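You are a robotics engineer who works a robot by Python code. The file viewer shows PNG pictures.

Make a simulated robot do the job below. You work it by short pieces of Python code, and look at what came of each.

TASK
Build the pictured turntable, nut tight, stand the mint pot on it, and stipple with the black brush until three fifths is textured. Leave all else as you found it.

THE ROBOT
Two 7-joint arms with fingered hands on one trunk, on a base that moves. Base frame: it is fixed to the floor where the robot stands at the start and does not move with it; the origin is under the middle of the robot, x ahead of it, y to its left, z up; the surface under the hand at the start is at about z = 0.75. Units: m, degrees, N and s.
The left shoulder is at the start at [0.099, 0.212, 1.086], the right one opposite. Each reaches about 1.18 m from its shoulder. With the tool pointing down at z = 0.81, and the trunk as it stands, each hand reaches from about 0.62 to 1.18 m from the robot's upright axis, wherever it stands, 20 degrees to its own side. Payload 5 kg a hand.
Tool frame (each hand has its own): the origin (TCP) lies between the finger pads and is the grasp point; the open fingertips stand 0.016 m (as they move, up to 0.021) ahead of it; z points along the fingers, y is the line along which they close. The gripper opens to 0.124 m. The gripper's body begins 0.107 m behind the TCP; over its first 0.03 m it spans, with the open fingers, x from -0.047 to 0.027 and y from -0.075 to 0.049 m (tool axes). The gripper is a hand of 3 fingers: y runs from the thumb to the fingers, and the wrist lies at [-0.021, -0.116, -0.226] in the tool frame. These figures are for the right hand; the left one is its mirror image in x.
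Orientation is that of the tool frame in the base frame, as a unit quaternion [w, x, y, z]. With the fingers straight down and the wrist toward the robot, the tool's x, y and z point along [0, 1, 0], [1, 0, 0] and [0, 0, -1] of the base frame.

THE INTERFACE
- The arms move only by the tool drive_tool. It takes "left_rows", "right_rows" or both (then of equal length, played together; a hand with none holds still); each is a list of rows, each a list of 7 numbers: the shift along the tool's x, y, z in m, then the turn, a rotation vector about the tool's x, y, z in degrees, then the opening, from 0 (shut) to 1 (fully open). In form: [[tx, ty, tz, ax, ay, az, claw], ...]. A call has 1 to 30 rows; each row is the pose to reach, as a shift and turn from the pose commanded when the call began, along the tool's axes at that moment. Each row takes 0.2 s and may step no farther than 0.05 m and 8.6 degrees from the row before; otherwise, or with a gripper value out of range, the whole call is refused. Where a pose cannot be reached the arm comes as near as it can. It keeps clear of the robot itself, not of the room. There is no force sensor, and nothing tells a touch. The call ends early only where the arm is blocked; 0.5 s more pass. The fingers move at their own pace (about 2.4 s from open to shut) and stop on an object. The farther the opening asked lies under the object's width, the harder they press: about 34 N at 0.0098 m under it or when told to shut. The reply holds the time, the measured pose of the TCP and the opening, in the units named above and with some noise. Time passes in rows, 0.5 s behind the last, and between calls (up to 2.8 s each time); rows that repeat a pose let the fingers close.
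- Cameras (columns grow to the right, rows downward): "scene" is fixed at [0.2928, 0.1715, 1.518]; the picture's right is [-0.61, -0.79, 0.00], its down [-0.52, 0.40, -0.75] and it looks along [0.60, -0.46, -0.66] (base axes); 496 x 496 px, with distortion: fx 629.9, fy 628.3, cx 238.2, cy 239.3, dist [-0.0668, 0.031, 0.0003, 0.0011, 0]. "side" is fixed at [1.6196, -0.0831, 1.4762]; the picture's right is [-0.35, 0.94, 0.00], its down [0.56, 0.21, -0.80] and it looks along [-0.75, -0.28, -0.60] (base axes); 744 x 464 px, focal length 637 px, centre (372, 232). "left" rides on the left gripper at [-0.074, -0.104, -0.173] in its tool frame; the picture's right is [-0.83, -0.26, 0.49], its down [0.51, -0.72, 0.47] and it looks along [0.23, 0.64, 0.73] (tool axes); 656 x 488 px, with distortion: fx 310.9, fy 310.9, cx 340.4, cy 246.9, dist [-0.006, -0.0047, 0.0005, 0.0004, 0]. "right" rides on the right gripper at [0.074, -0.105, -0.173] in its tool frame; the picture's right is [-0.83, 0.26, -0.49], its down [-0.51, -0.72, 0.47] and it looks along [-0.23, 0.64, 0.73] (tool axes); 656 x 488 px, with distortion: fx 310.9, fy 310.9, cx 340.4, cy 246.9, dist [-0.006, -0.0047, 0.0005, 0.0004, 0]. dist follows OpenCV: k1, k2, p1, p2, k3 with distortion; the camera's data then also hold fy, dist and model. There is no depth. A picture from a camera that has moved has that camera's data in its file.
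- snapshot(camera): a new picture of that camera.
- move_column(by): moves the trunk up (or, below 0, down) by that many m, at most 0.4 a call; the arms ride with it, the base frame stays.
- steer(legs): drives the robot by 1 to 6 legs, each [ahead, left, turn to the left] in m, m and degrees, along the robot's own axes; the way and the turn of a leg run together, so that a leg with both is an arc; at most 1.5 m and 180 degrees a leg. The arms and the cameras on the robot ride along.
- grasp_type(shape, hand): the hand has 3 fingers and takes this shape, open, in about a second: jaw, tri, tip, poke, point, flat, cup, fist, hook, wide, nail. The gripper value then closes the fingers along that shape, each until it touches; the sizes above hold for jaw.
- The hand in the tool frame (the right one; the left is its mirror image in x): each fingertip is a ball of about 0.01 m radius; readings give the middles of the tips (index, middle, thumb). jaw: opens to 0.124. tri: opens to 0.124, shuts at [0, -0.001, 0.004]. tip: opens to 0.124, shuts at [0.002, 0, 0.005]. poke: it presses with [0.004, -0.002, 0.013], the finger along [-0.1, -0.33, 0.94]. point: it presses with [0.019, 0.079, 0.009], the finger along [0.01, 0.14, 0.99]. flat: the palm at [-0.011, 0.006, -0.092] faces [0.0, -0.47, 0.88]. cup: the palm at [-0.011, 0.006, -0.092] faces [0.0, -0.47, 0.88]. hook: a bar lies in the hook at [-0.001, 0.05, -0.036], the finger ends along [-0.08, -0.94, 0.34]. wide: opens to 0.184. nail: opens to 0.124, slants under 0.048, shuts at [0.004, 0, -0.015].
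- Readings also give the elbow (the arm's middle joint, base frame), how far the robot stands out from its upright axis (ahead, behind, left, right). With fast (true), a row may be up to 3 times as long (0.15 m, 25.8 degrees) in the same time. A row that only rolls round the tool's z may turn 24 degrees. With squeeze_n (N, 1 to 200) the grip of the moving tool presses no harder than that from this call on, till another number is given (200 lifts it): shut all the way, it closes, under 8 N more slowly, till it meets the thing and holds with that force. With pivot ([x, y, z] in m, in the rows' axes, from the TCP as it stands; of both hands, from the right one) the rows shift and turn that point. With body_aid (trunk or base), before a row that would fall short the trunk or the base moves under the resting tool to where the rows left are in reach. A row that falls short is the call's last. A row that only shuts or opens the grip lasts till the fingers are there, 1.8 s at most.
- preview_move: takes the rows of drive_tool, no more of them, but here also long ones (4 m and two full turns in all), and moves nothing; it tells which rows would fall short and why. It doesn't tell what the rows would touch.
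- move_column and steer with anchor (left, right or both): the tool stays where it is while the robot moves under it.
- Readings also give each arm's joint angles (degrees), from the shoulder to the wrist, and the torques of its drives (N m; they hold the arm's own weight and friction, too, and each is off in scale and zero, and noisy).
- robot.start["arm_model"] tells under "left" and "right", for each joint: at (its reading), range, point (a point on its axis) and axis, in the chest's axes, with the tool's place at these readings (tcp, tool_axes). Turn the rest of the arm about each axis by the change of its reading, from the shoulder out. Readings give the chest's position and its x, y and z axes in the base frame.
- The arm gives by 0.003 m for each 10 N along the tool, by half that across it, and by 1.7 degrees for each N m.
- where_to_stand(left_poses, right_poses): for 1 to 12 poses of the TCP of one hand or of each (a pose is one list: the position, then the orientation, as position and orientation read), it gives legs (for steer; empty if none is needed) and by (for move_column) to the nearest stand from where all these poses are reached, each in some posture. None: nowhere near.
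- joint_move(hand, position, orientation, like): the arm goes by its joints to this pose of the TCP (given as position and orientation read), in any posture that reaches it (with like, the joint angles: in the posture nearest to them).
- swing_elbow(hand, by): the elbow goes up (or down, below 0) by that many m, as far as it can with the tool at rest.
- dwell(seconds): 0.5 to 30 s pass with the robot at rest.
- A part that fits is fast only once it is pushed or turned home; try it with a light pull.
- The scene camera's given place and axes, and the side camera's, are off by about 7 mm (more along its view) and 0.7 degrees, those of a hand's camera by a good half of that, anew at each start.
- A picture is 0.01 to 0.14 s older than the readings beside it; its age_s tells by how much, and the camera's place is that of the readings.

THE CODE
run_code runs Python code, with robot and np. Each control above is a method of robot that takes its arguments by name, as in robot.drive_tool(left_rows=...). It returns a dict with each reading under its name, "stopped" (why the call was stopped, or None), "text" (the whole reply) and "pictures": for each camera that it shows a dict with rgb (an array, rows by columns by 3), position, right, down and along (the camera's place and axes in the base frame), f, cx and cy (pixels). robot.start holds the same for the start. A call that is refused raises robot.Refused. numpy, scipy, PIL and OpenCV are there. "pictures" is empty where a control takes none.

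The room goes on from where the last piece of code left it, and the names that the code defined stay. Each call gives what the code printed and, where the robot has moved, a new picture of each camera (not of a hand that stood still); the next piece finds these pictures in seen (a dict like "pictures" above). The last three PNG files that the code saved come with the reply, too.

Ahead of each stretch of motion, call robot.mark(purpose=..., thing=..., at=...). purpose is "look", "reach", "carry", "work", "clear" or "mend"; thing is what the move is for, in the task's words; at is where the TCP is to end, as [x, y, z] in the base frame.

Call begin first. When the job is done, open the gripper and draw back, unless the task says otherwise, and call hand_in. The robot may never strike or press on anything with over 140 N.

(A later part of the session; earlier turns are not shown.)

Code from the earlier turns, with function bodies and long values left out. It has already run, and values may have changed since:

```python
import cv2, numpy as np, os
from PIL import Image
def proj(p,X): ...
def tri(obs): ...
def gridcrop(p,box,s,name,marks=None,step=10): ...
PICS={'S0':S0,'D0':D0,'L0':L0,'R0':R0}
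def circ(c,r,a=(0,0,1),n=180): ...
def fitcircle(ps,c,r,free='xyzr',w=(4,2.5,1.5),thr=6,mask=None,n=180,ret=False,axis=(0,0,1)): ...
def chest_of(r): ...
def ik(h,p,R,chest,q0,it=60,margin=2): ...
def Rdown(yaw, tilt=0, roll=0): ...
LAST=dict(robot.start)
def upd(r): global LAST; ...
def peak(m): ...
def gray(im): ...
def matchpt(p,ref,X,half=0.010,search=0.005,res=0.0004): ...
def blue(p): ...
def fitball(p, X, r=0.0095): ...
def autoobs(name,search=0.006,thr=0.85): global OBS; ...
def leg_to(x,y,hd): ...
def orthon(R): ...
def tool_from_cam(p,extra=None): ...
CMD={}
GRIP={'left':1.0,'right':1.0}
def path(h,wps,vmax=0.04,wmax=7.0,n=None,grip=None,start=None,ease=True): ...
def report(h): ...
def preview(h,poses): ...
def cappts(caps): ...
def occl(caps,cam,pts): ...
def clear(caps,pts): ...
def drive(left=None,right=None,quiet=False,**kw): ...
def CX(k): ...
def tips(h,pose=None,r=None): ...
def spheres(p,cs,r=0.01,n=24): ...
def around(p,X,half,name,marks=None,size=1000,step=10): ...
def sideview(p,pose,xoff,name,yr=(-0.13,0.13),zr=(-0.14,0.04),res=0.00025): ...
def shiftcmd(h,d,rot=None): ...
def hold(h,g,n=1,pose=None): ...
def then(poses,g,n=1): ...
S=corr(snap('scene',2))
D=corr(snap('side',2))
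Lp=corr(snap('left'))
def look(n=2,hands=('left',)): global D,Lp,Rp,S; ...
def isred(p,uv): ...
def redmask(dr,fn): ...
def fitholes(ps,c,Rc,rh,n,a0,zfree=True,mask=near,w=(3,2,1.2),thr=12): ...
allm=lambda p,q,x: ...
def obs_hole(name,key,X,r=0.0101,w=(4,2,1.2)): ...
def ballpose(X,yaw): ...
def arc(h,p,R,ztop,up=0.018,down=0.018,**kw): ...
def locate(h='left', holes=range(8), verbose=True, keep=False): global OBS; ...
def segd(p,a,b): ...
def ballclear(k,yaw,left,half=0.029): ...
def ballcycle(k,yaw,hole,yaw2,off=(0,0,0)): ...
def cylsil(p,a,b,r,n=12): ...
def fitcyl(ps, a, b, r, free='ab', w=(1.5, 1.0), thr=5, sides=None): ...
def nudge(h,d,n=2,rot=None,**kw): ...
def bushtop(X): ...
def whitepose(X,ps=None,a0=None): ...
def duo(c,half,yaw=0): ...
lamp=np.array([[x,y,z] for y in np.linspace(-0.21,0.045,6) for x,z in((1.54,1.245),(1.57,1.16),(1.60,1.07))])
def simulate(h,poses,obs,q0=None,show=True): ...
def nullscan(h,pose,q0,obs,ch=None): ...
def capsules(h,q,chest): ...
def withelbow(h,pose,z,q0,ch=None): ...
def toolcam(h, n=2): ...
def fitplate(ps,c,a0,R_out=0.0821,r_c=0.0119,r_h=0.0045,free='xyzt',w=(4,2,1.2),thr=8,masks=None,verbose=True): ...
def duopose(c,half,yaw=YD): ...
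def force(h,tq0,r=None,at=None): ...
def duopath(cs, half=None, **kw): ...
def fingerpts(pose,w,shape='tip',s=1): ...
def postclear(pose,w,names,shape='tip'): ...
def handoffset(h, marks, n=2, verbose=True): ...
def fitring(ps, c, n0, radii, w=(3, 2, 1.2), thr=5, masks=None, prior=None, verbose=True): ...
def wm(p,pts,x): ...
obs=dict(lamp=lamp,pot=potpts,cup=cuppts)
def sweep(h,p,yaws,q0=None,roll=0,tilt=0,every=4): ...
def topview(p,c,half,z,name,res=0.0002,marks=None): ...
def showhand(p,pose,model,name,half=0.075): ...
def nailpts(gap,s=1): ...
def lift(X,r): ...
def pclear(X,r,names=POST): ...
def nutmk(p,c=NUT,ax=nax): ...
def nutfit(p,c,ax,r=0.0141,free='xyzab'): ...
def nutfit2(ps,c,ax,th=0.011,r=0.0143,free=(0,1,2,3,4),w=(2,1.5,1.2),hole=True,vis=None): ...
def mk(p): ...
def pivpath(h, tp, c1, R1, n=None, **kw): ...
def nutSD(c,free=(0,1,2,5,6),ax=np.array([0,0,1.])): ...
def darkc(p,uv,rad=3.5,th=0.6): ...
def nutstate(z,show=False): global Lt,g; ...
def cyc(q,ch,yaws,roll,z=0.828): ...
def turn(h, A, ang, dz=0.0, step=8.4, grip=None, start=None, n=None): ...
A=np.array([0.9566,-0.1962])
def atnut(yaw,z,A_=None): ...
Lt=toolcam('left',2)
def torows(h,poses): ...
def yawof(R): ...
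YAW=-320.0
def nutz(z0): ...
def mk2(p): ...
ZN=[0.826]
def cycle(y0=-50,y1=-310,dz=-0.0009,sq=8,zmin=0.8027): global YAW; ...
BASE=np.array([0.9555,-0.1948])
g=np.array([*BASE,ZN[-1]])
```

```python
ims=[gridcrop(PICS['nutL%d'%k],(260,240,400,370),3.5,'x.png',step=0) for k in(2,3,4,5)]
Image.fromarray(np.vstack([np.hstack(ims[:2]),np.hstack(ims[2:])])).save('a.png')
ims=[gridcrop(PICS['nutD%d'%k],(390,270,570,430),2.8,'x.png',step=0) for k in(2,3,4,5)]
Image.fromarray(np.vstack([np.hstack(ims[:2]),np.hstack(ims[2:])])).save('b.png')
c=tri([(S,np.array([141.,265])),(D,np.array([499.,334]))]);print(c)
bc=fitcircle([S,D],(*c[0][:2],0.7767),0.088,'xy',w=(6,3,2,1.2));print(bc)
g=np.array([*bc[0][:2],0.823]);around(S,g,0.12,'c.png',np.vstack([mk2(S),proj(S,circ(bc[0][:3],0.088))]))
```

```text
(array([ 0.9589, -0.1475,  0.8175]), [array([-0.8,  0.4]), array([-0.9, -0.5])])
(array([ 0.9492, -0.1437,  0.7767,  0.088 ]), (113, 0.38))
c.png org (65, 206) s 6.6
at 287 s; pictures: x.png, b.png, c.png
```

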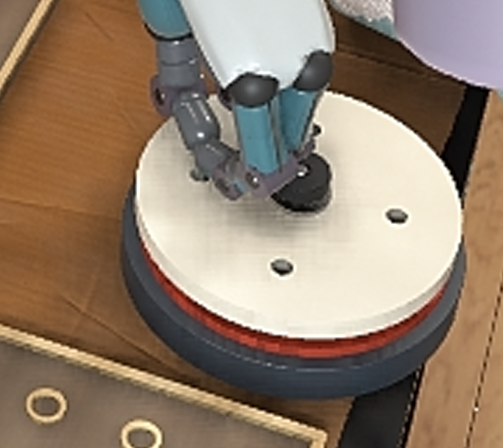

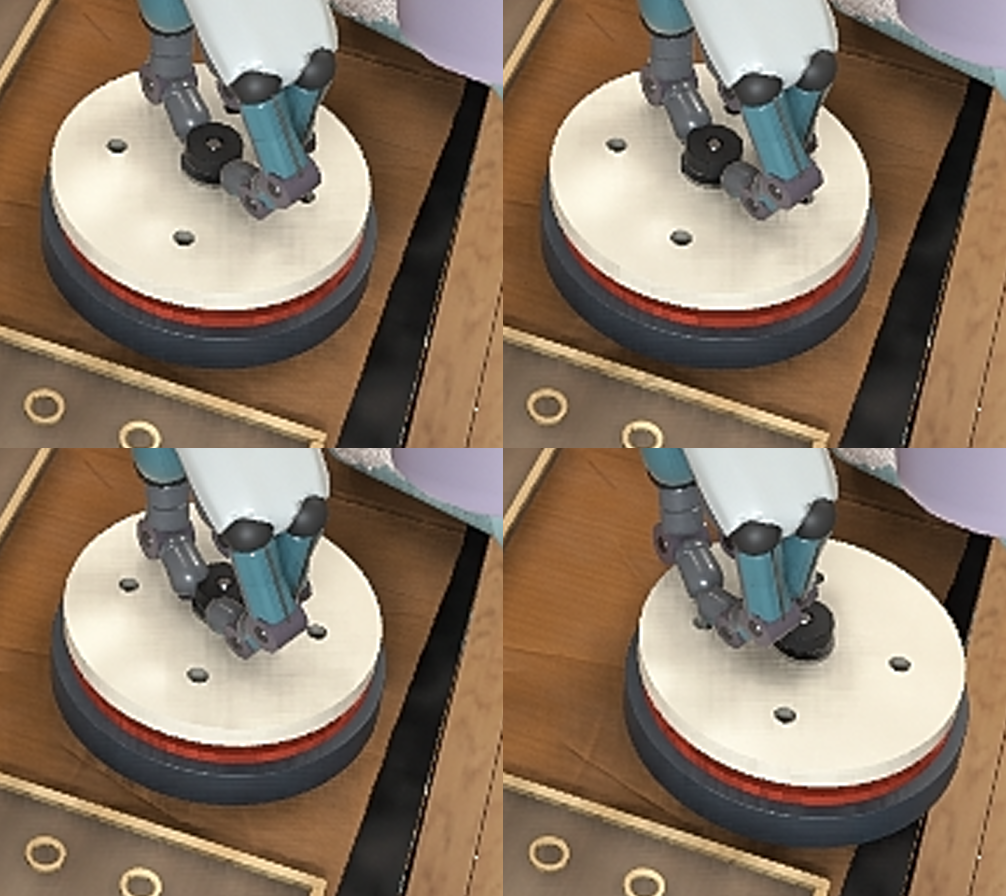

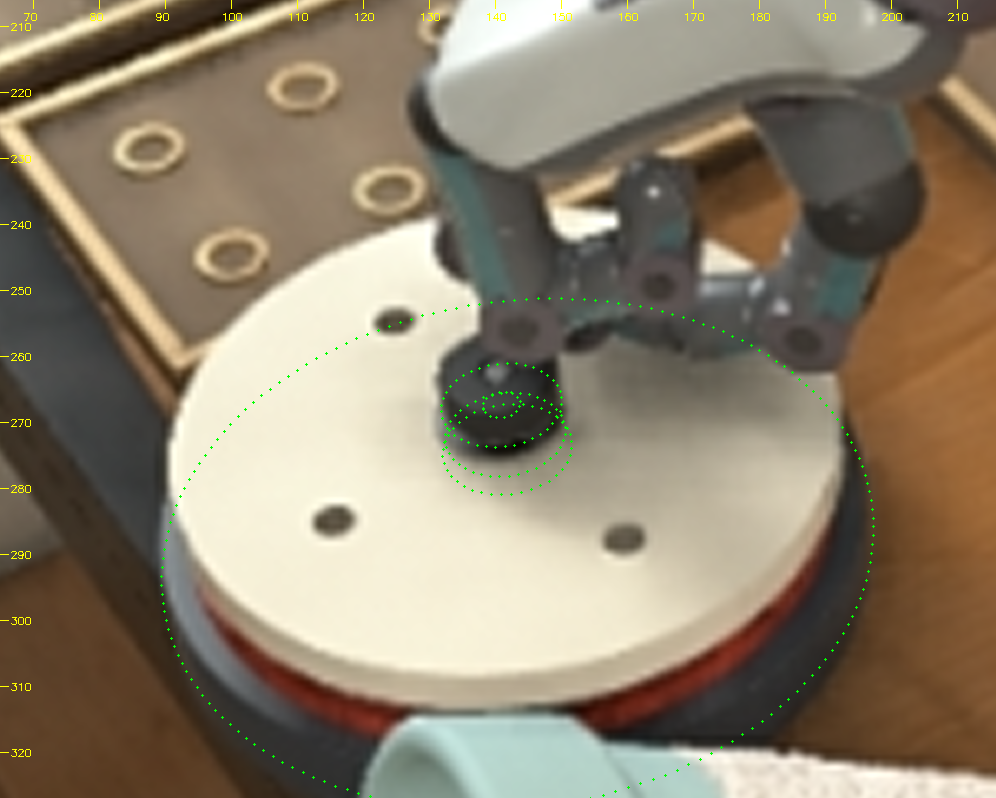

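```python
xpl,_=fitplate([S,D],(0.9589,-0.1475,0.8047),5,r_c=0,r_h=0.0053,free='xyzt',w=(5,3,2,1.2))
bc=fitcircle([S,D],(*xpl[:2],0.7767),0.088,'xy',w=(3,2,1.2));print(bc);BASE=bc[0][:2].copy()
P0,R0=CMD['left']
N=17;b=turn('left',A,220,0,n=N)
tgt=np.array([BASE[0]-0.001,BASE[1]-0.002,0.855])-b[-1][0]
up=[(P0+(0,0,0.012),R0,0.0),(P0+(0,0,0.03),R0,0.0)]
b=[(p+(0,0,0.03)+(tgt-(0,0,0.03))*(i+1)/N,R,0.0) for i,(p,R,_) in enumerate(b)]
simulate('left',up+b,obs)
robot.mark(purpose="mend",thing="black nut",at=[float(BASE[0]),float(BASE[1]),0.822])
drive(left=up+b);YAW=-90
r=upd(robot.grasp_type(shape='tri',hand='left'));GRIP['left']=1.0;print(LAST['left_fingertips'])
look(3,('left',))
xpl,_=fitplate([S,D],(*BASE,0.8047),np.degrees(xpl[3]),r_c=0,r_h=0.0053,free='xyzt');bc=fitcircle([S,D],(*xpl[:2],0.7767),0.088,'xy',w=(3,2,1.2));print(bc);BASE=bc[0][:2].copy()
g=np.array([*BASE,0.8225]);Lt=toolcam('left',3)
around(S,g-(0,0,0.008),0.03,'a.png',mk2(S));around(D,g-(0,0,0.008),0.03,'b.png',mk2(D));around(Lt,g,0.04,'c.png',mk2(Lt))
```

```text
plate [ 0.959  -0.149   0.8049] ang [3.49 0.   0.  ] 241 med 0.19
(array([ 0.9591, -0.1488,  0.7767,  0.088 ]), (179, 0.27))
left q [  96.   52. -100.  128.   29.  -75.   89.] err 0.0001 elbow [1.4  0.07 1.18] xmax 1.42 {'lamp': 0.032, 'pot': 0.072, 'cup': 0.162}
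Traceback (most recent call last):
  File "code122", line 10, in <module>
    drive(left=up+b);YAW=-90
    ~~~~~^^^^^^^^^^^
  File "code24", line 7, in drive
    r=upd(robot.drive_tool(**{h+'_rows':torows(h,v[i:i+30]) for h,v in d.items()},**kw))
          ~~~~~~~~~~~~~~~~^^^^^^^^^^^^^^^^^^^^^^^^^^^^^^^^^^^^^^^^^^^^^^^^^^^^^^^^^^^^^
Refused: row 4 steps farther than a row can; nothing moved
at 287 s; pictures: scene, side
```

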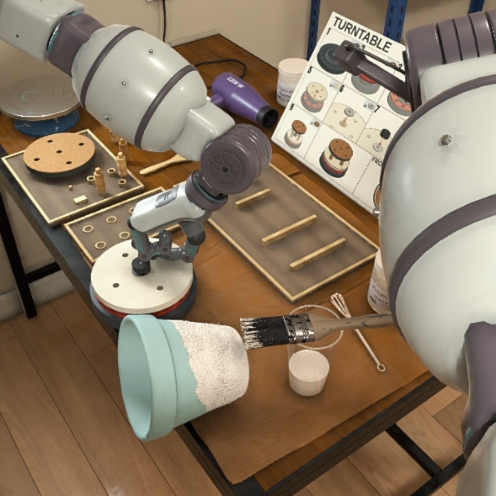

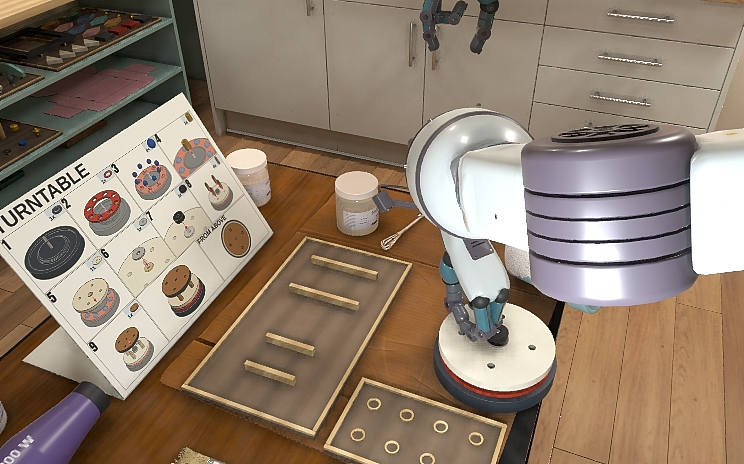

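```python
P0,R0=CMD['left'];R1=Rdown(-270)
go=path('left',[(P0+(0,0,0.025),R0),((BASE[0]-0.001,BASE[1]-0.002,0.853),R1)],vmax=0.03)
simulate('left',go,obs)
drive(left=go);YAW=-270
r=upd(robot.grasp_type(shape='tri',hand='left'));GRIP['left']=1.0;print(LAST['left_fingertips'])
look(3,('left',))
xpl,_=fitplate([S,D],(*BASE,0.8047),np.degrees(xpl[3]),r_c=0,r_h=0.0053,free='xyzt');bc=fitcircle([S,D],(*xpl[:2],0.7767),0.088,'xy',w=(3,2,1.2));print(bc);BASE=bc[0][:2].copy()
g=np.array([*BASE,0.8225]);Lt=toolcam('left',3)
around(S,g-(0,0,0.008),0.03,'a.png',mk2(S));around(D,g-(0,0,0.008),0.03,'b.png',mk2(D));around(Lt,g,0.04,'c.png',mk2(Lt))
```

```text
left q [ 107.   34. -105.   93.  115.  -91. -125.] err 0.0001 elbow [ 1.28 -0.03  1.22] xmax 1.28 {'lamp': 0.165, 'pot': 0.103, 'cup': 0.164}
left: cmd [ 0.9581 -0.1508  0.853 ] meas-cmd mm [-0.5 -0.4 -0.2] rot [-0.1 -0.  -0. ] w 0.0 elbow [ 1.28 -0.03  1.23]
[[-0.0111, 0.0691, 0.0052], [0.013, 0.0666, 0.0048], [-0.0014, -0.0687, 0.0019]]
plate [ 0.959  -0.149   0.8047] ang [3.51 0.   0.  ] 271 med 0.16
(array([ 0.9592, -0.1488,  0.7767,  0.088 ]), (187, 0.25))
a.png org (122, 251) s 26.8
b.png org (475, 318) s 23.7
c.png org (302, 284) s 9.3
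at 290 s; pictures: scene, left, side, a.png, b.png, c.png
```

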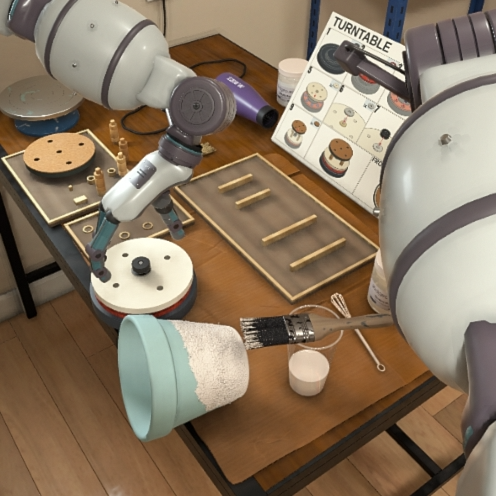

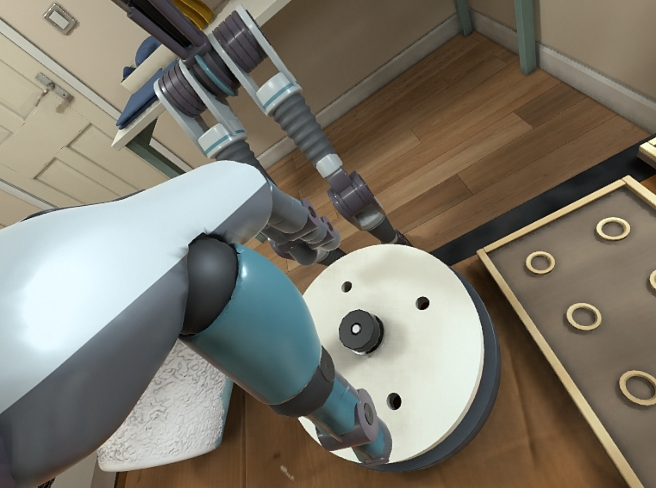

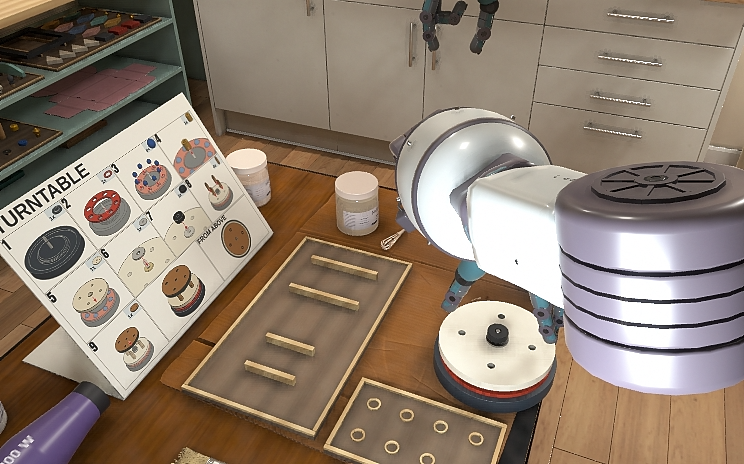

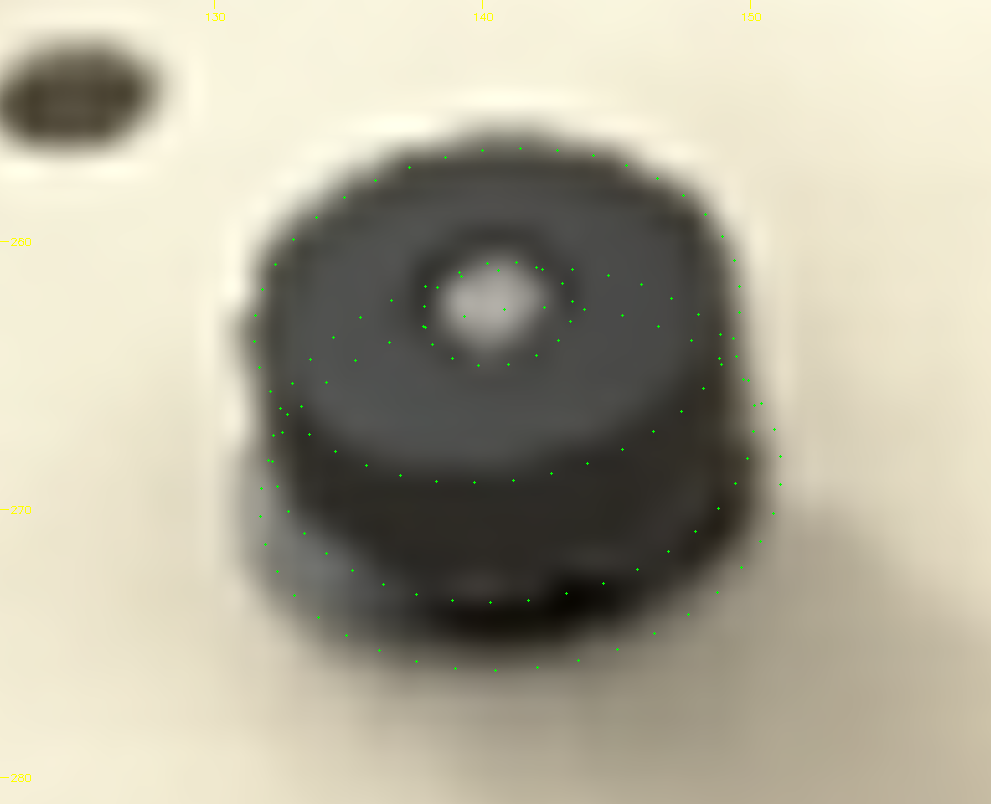

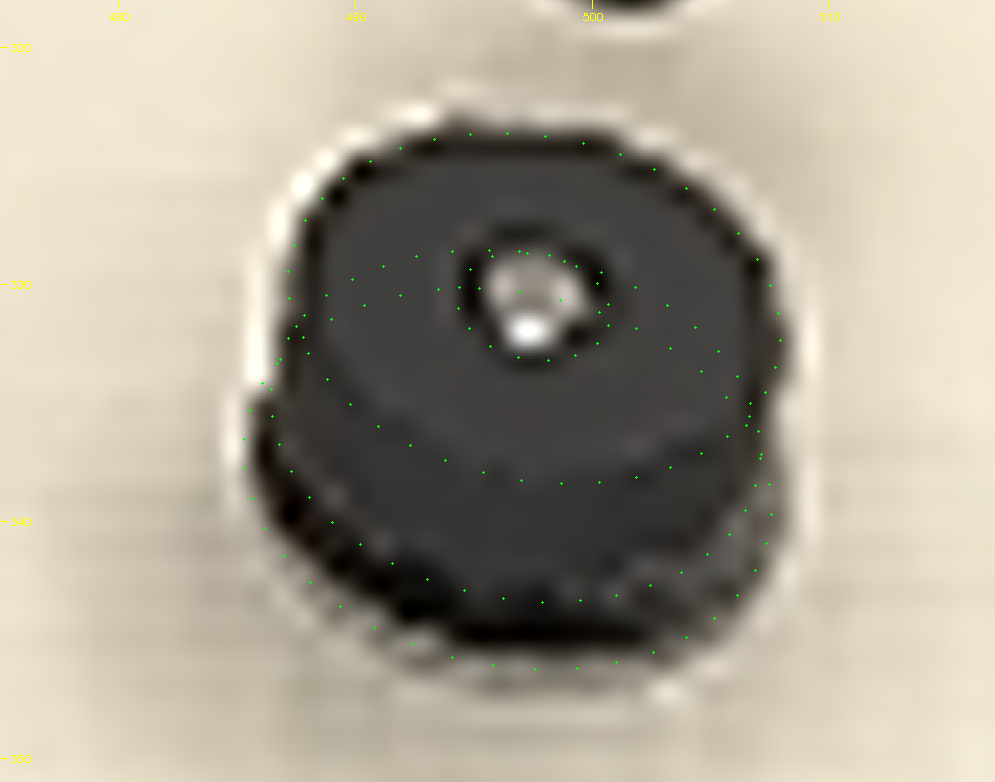

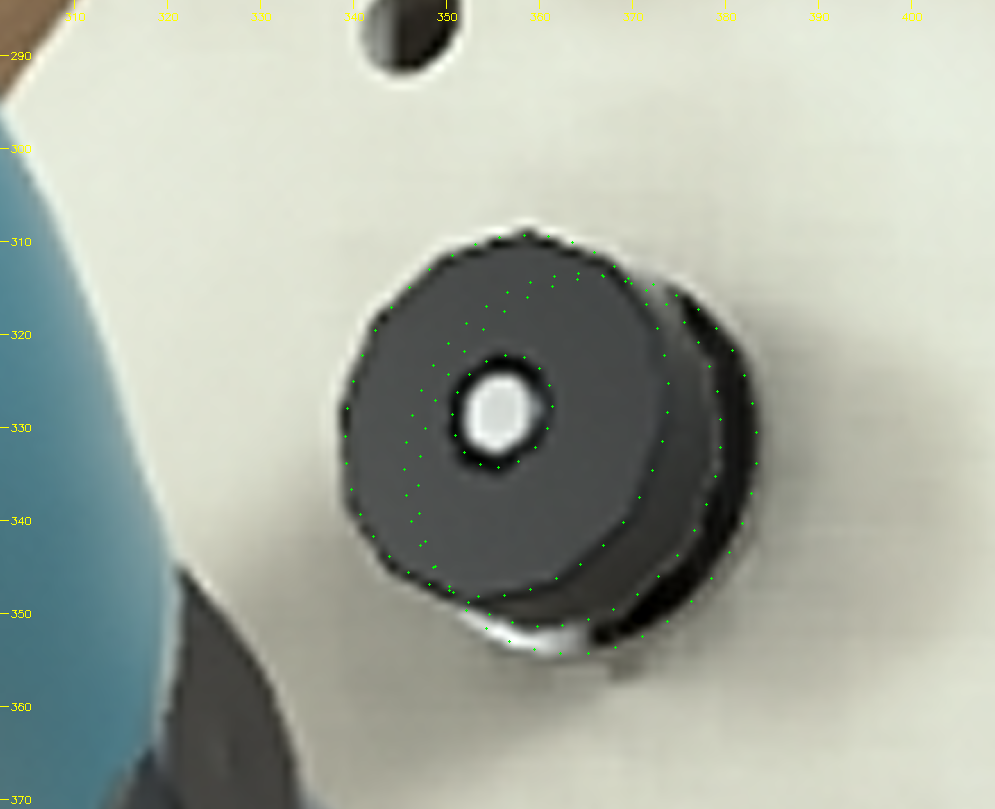

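```python
gt=np.array([0.0,0.002,0.0]);ZG=0.8238
P1,R1=atnut(-270,ZG,BASE)
tq0=np.array(LAST['left_joint torques'])
go=path('left',[(P1,R1)],n=7,grip=0.42)
drive(left=go);print(force('left',tq0),LAST['left_fingertips'])
drive(left=hold('left',0.0,1),squeeze_n=14);print(force('left',tq0),LAST['left_fingertips'])
look(3,('left',));Lt=toolcam('left',3);g=np.array([*BASE,0.8233])
c,a,rt,info=nutfit2([Lt],g,np.array([0,0,1.]),th=0.01,r=0.0146,free=(0,1),w=(3,2,1.2));print(c,(c-CMD['left'][0])@CMD['left'][1],info)
around(S,g,0.05,'a.png',mk2(S));around(D,g,0.05,'b.png',mk2(D));around(Lt,g,0.04,'c.png',mk2(Lt))
```

```text
left: cmd [ 0.9592 -0.1508  0.8238] meas-cmd mm [-1.4  0.6  0.8] rot [ 0.   0.  -0.1] w 0.0524 elbow [ 1.28 -0.03  1.21]
[ 0.4114 -0.2378 -0.0276] [[-0.0122, 0.035, 0.0047], [0.0118, 0.0363, 0.0059], [-0.0005, -0.0384, 0.0044]]
left: cmd [ 0.9592 -0.1508  0.8238] meas-cmd mm [-1.4  0.9  0.8] rot [ 0.   0.  -0.1] w 0.021 elbow [ 1.28 -0.03  1.21]
[ 0.0312 -2.136   0.3118] [[-0.0141, 0.0184, 0.005], [0.0119, 0.019, 0.0039], [-0.0004, -0.0234, 0.003]]
[ 0.9592 -0.1502  0.8233] [0.0001 0.0006 0.0005] (96, 0.4)
a.png org (109, 237) s 16.0
b.png org (462, 302) s 14.1
c.png org (274, 268) s 8.4
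at 294 s; pictures: scene, left, side, a.png, b.png, c.png
```

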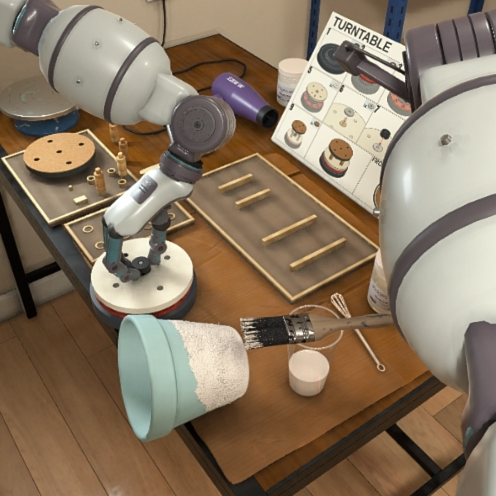

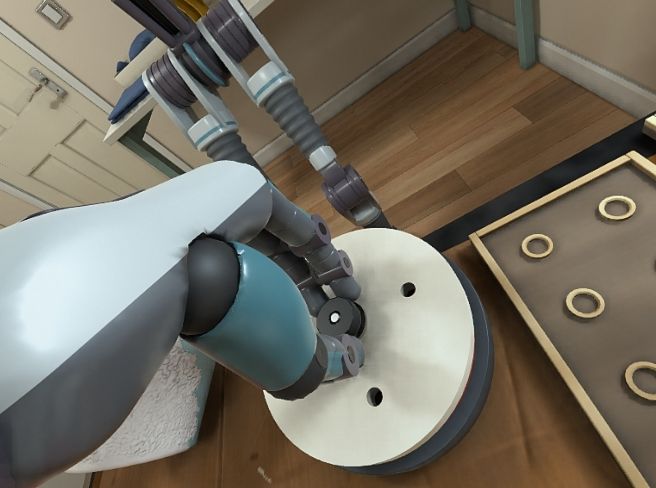

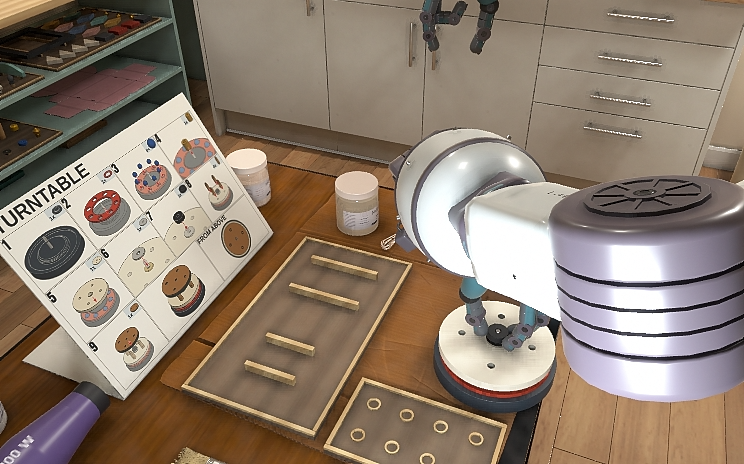

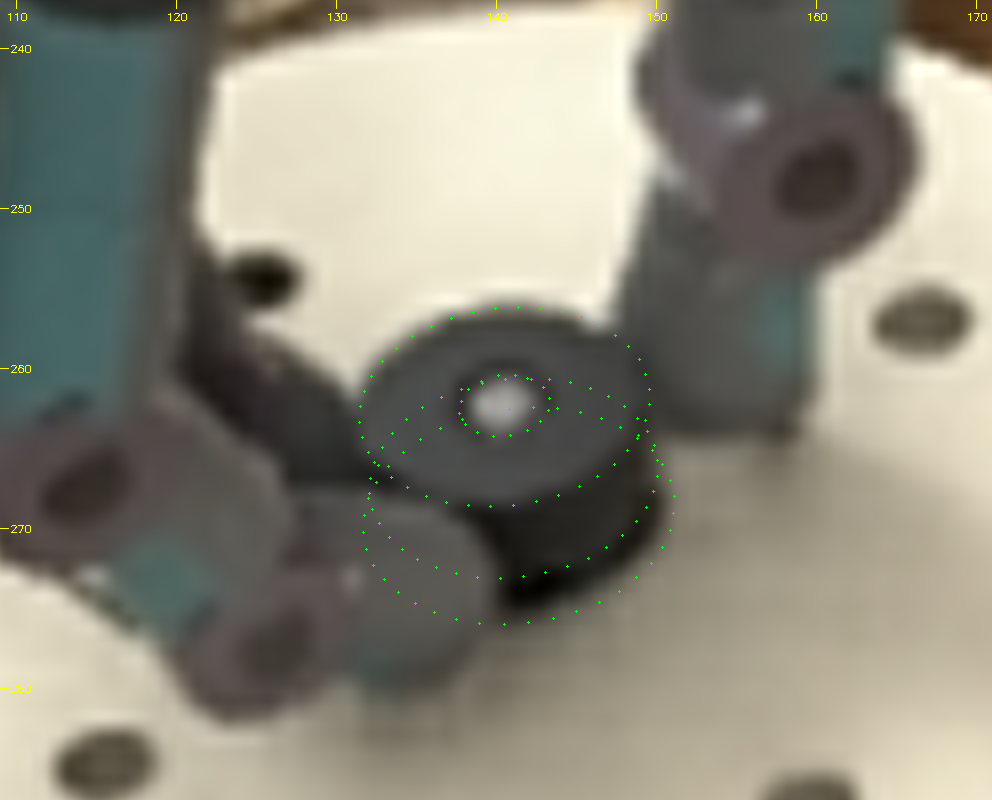

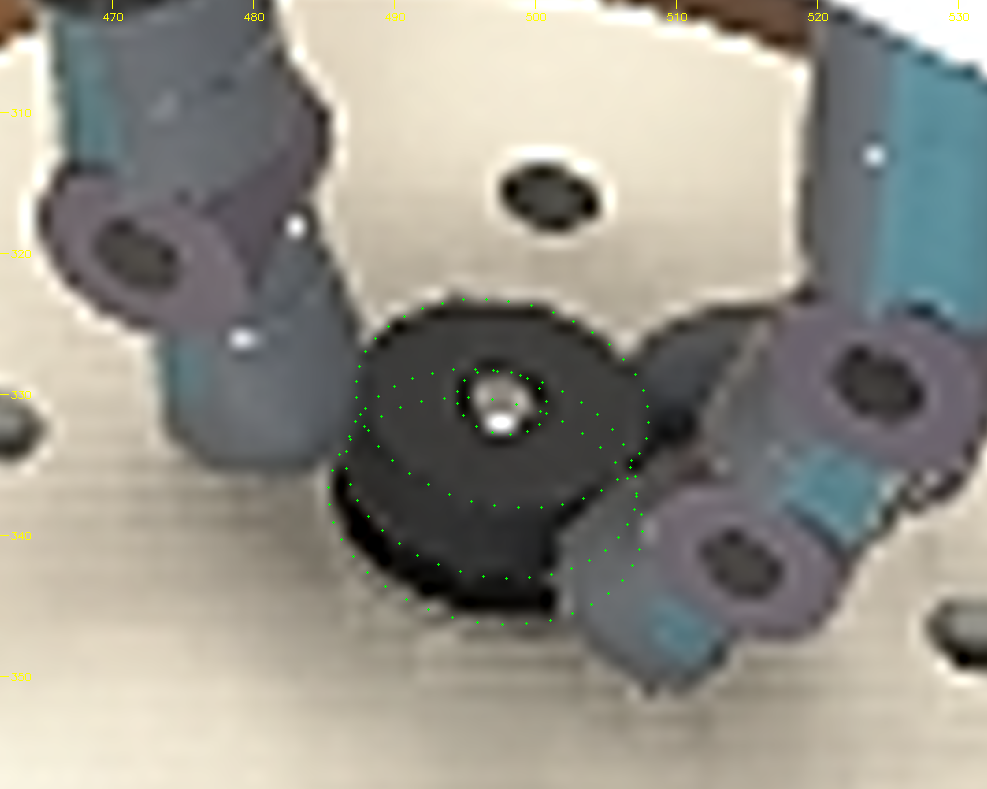

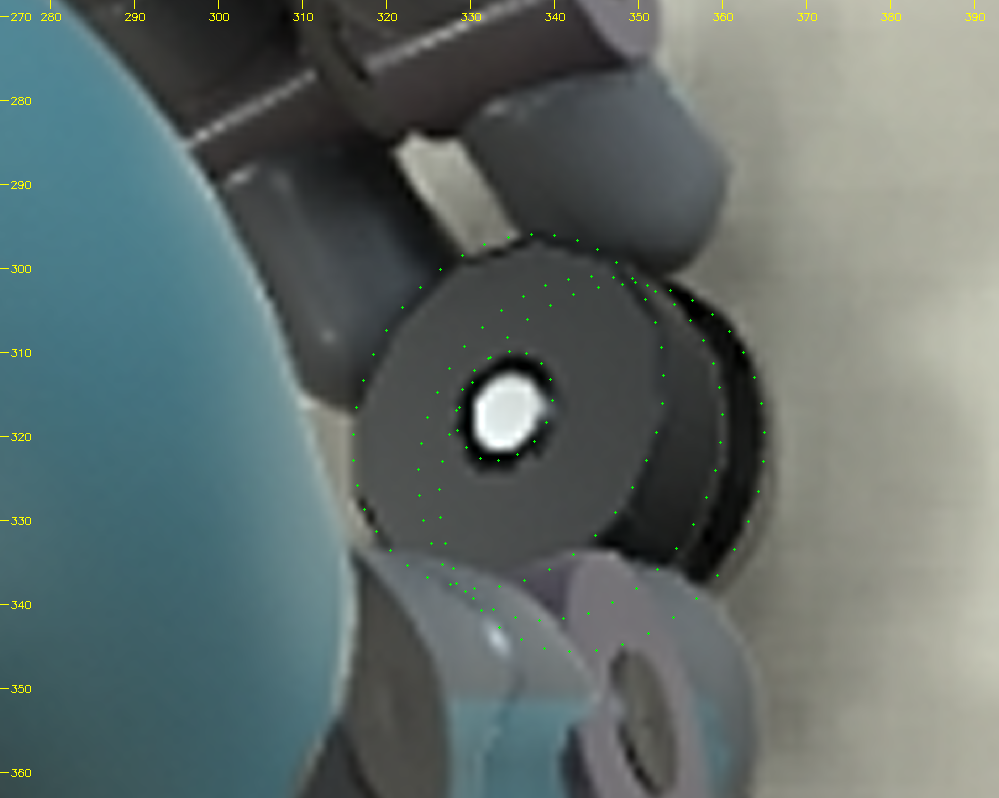

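```python
gt=np.array([-0.0003,0.0005,0.0]);A=np.array([0.9576,-0.1965])
robot.mark(purpose="mend",thing="turntable",at=[0.9576,-0.197,0.8238])
P1,R1=atnut(-306,ZG)
go=path('left',[(P1,R1)],n=11);simulate('left',go,obs)
drive(left=go);YAW=-306;print(LAST['left_fingertips'])
def ttstate(z,show=True):
    global BASE,g,Lt,xpl
    look(3,('left',));Lt=toolcam('left',2);P0,R0=CMD['left'];c0=P0+R0@gt
    xpl,_=fitplate([S,D],(*c0[:2],0.8047),np.degrees(xpl[3]),r_c=0,r_h=0.0053,free='xyt',w=(5,3,2,1.2))
    bc=fitcircle([S,D],(*xpl[:2],0.7767),0.088,'xy',w=(3,2,1.2));BASE=bc[0][:2].copy();g=np.array([*BASE,z])
    c,a,rt,info=nutfit2([Lt],np.r_[c0[:2],z],np.array([0,0,1.]),th=0.01,r=0.0146,free=(0,1),w=(3,2,1.2));print('base',BASE.round(4),'nut in tool',((c-P0)@R0).round(4),info,'w',LAST['left_width'])
    if show: around(S,g,0.04,'a.png',mk2(S));around(D,g,0.04,'b.png',mk2(D));around(Lt,g,0.04,'c.png')
ttstate(0.8232)
```

```text
left q [ 108.   25. -111.   86.  102. -100. -155.] err 0.0001 elbow [ 1.21 -0.06  1.23] xmax 1.27 {'lamp': 0.176, 'pot': 0.105, 'cup': 0.177}
left: cmd [ 0.9571 -0.1967  0.8238] meas-cmd mm [-0.5  1.4  1.6] rot [ 0.3 -0.3  0.5] w 0.0195 elbow [ 1.21 -0.06  1.23]
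[[-0.013, 0.0176, 0.0052], [0.0128, 0.0185, 0.004], [0.0002, -0.0159, 0.0019]]
plate [ 0.9591 -0.1902  0.8047] ang [11.19  0.    0.  ] 156 med 0.17
base [ 0.9586 -0.1891] nut in tool [-0.0002  0.0025  0.0006] (80, 0.35) w 0.0195
a.png org (137, 232) s 20.4
b.png org (441, 300) s 17.9
c.png org (270, 265) s 8.6
at 296 s; pictures: scene, left, side, a.png, b.png, c.png
```

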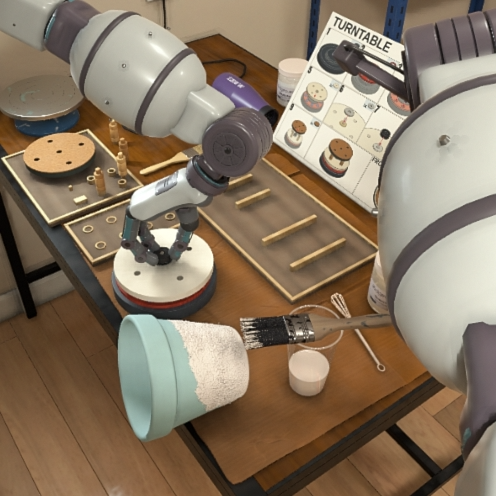

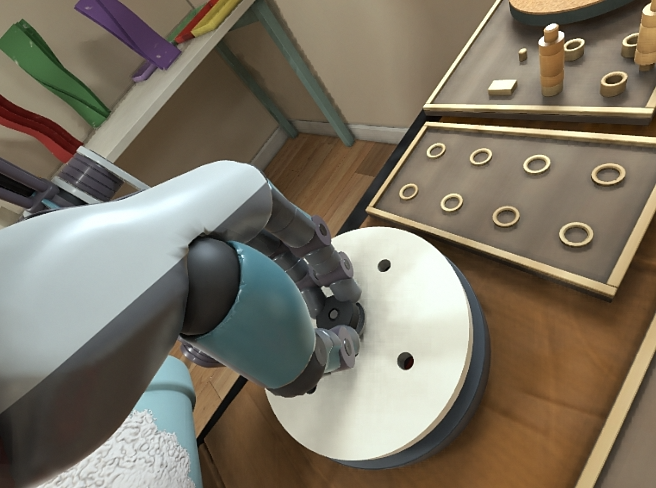

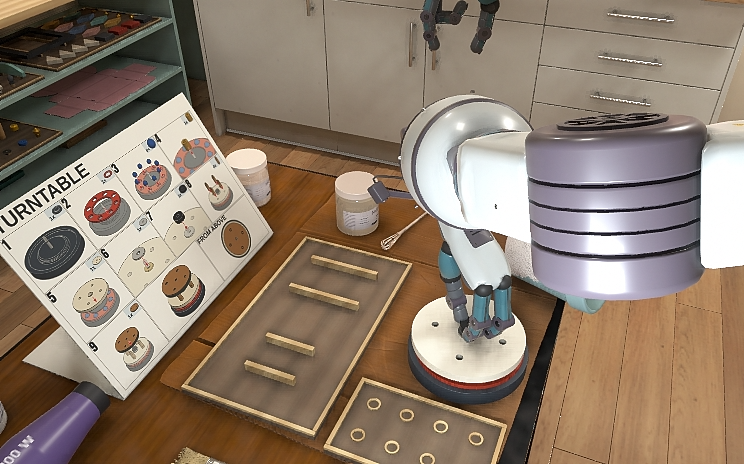

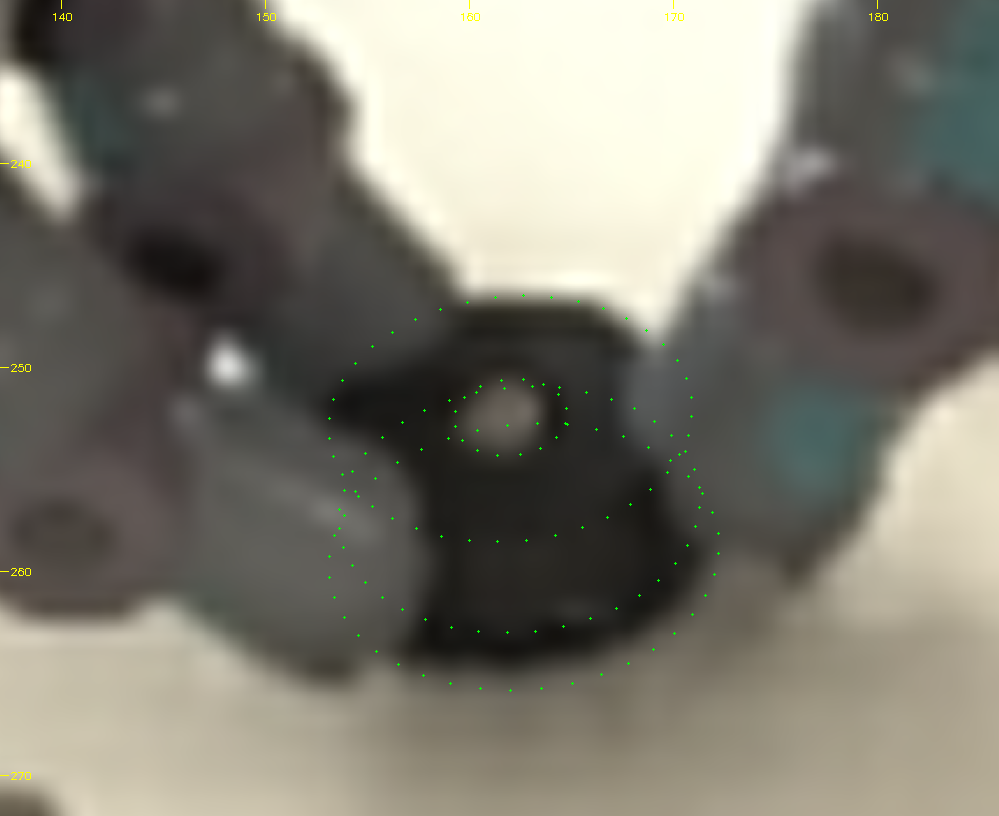

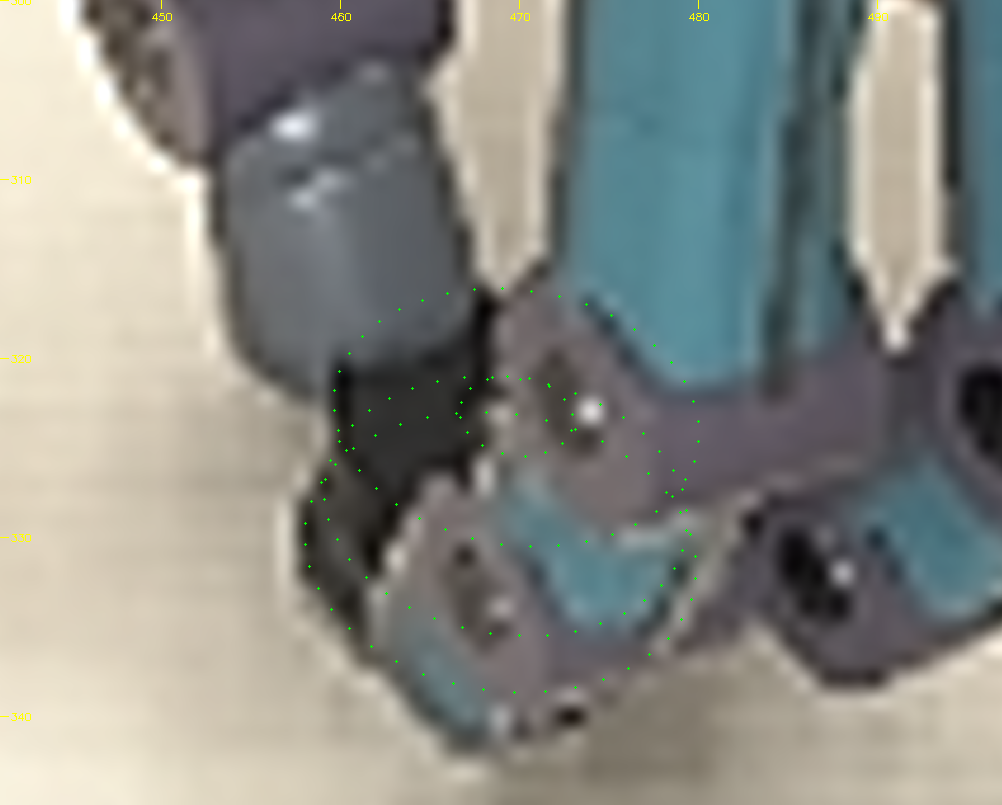

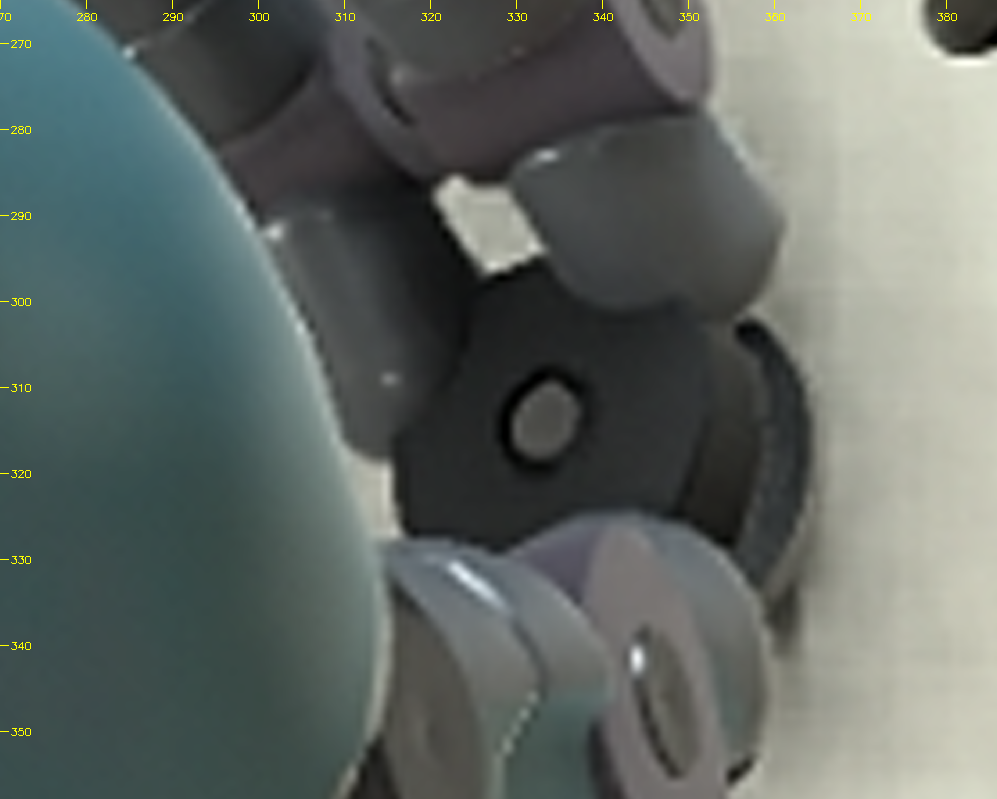

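```python
A=BASE.copy()+(0,-0.0005);gt=np.array([-0.0003,0.001,0.0])
P1,R1=atnut(-306,0.8238)
o1=path('left',[(P1,R1)],n=3,grip=0.46)
b=turn('left',A,256,0,step=17,grip=0.46,start=(P1,R1))
q=np.array(LAST['left_joint angles']);simulate('left',o1+b,obs)
robot.mark(purpose="work",thing="black nut",at=list(map(float,b[-1][0])))
drive(left=hold('left',0.46,1)+o1+b);YAW=-50
tq0=np.array(LAST['left_joint torques'])
nudge('left',(0,0,-0.0025),n=2);print(force('left',tq0),LAST['left_fingertips'])
ttstate(0.8232)
```

```text
left q [  89.   40.  -93.  117.   33. -101.  118.] err 0.0002 elbow [1.32 0.03 1.12] xmax 1.41 {'lamp': 0.041, 'pot': 0.083, 'cup': 0.143}
left: cmd [ 0.9582 -0.1886  0.8238] meas-cmd mm [-1.3 -0.4 -1.3] rot [-0.3  0.   0.3] w 0.0569 elbow [1.32 0.03 1.11]
left: cmd [ 0.9582 -0.1886  0.8213] meas-cmd mm [-0.   0.2  0.9] rot [-0.1 -0.3  0.2] w 0.0573 elbow [1.32 0.03 1.11]
[-0.1744  0.3779 -2.4103] [[-0.0119, 0.0379, 0.0055], [0.0117, 0.0378, 0.0054], [-0.0004, -0.0389, 0.0039]]
plate [ 0.9592 -0.1895  0.8047] ang [11.92  0.    0.  ] 157 med 0.16
base [ 0.9588 -0.1889] nut in tool [ 0.0001  0.0016 -0.0019] (113, 0.44) w 0.0573
a.png org (137, 232) s 20.4
b.png org (441, 300) s 17.9
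c.png org (272, 268) s 8.3
at 303 s; pictures: scene, left, side, a.png, b.png, c.png
```

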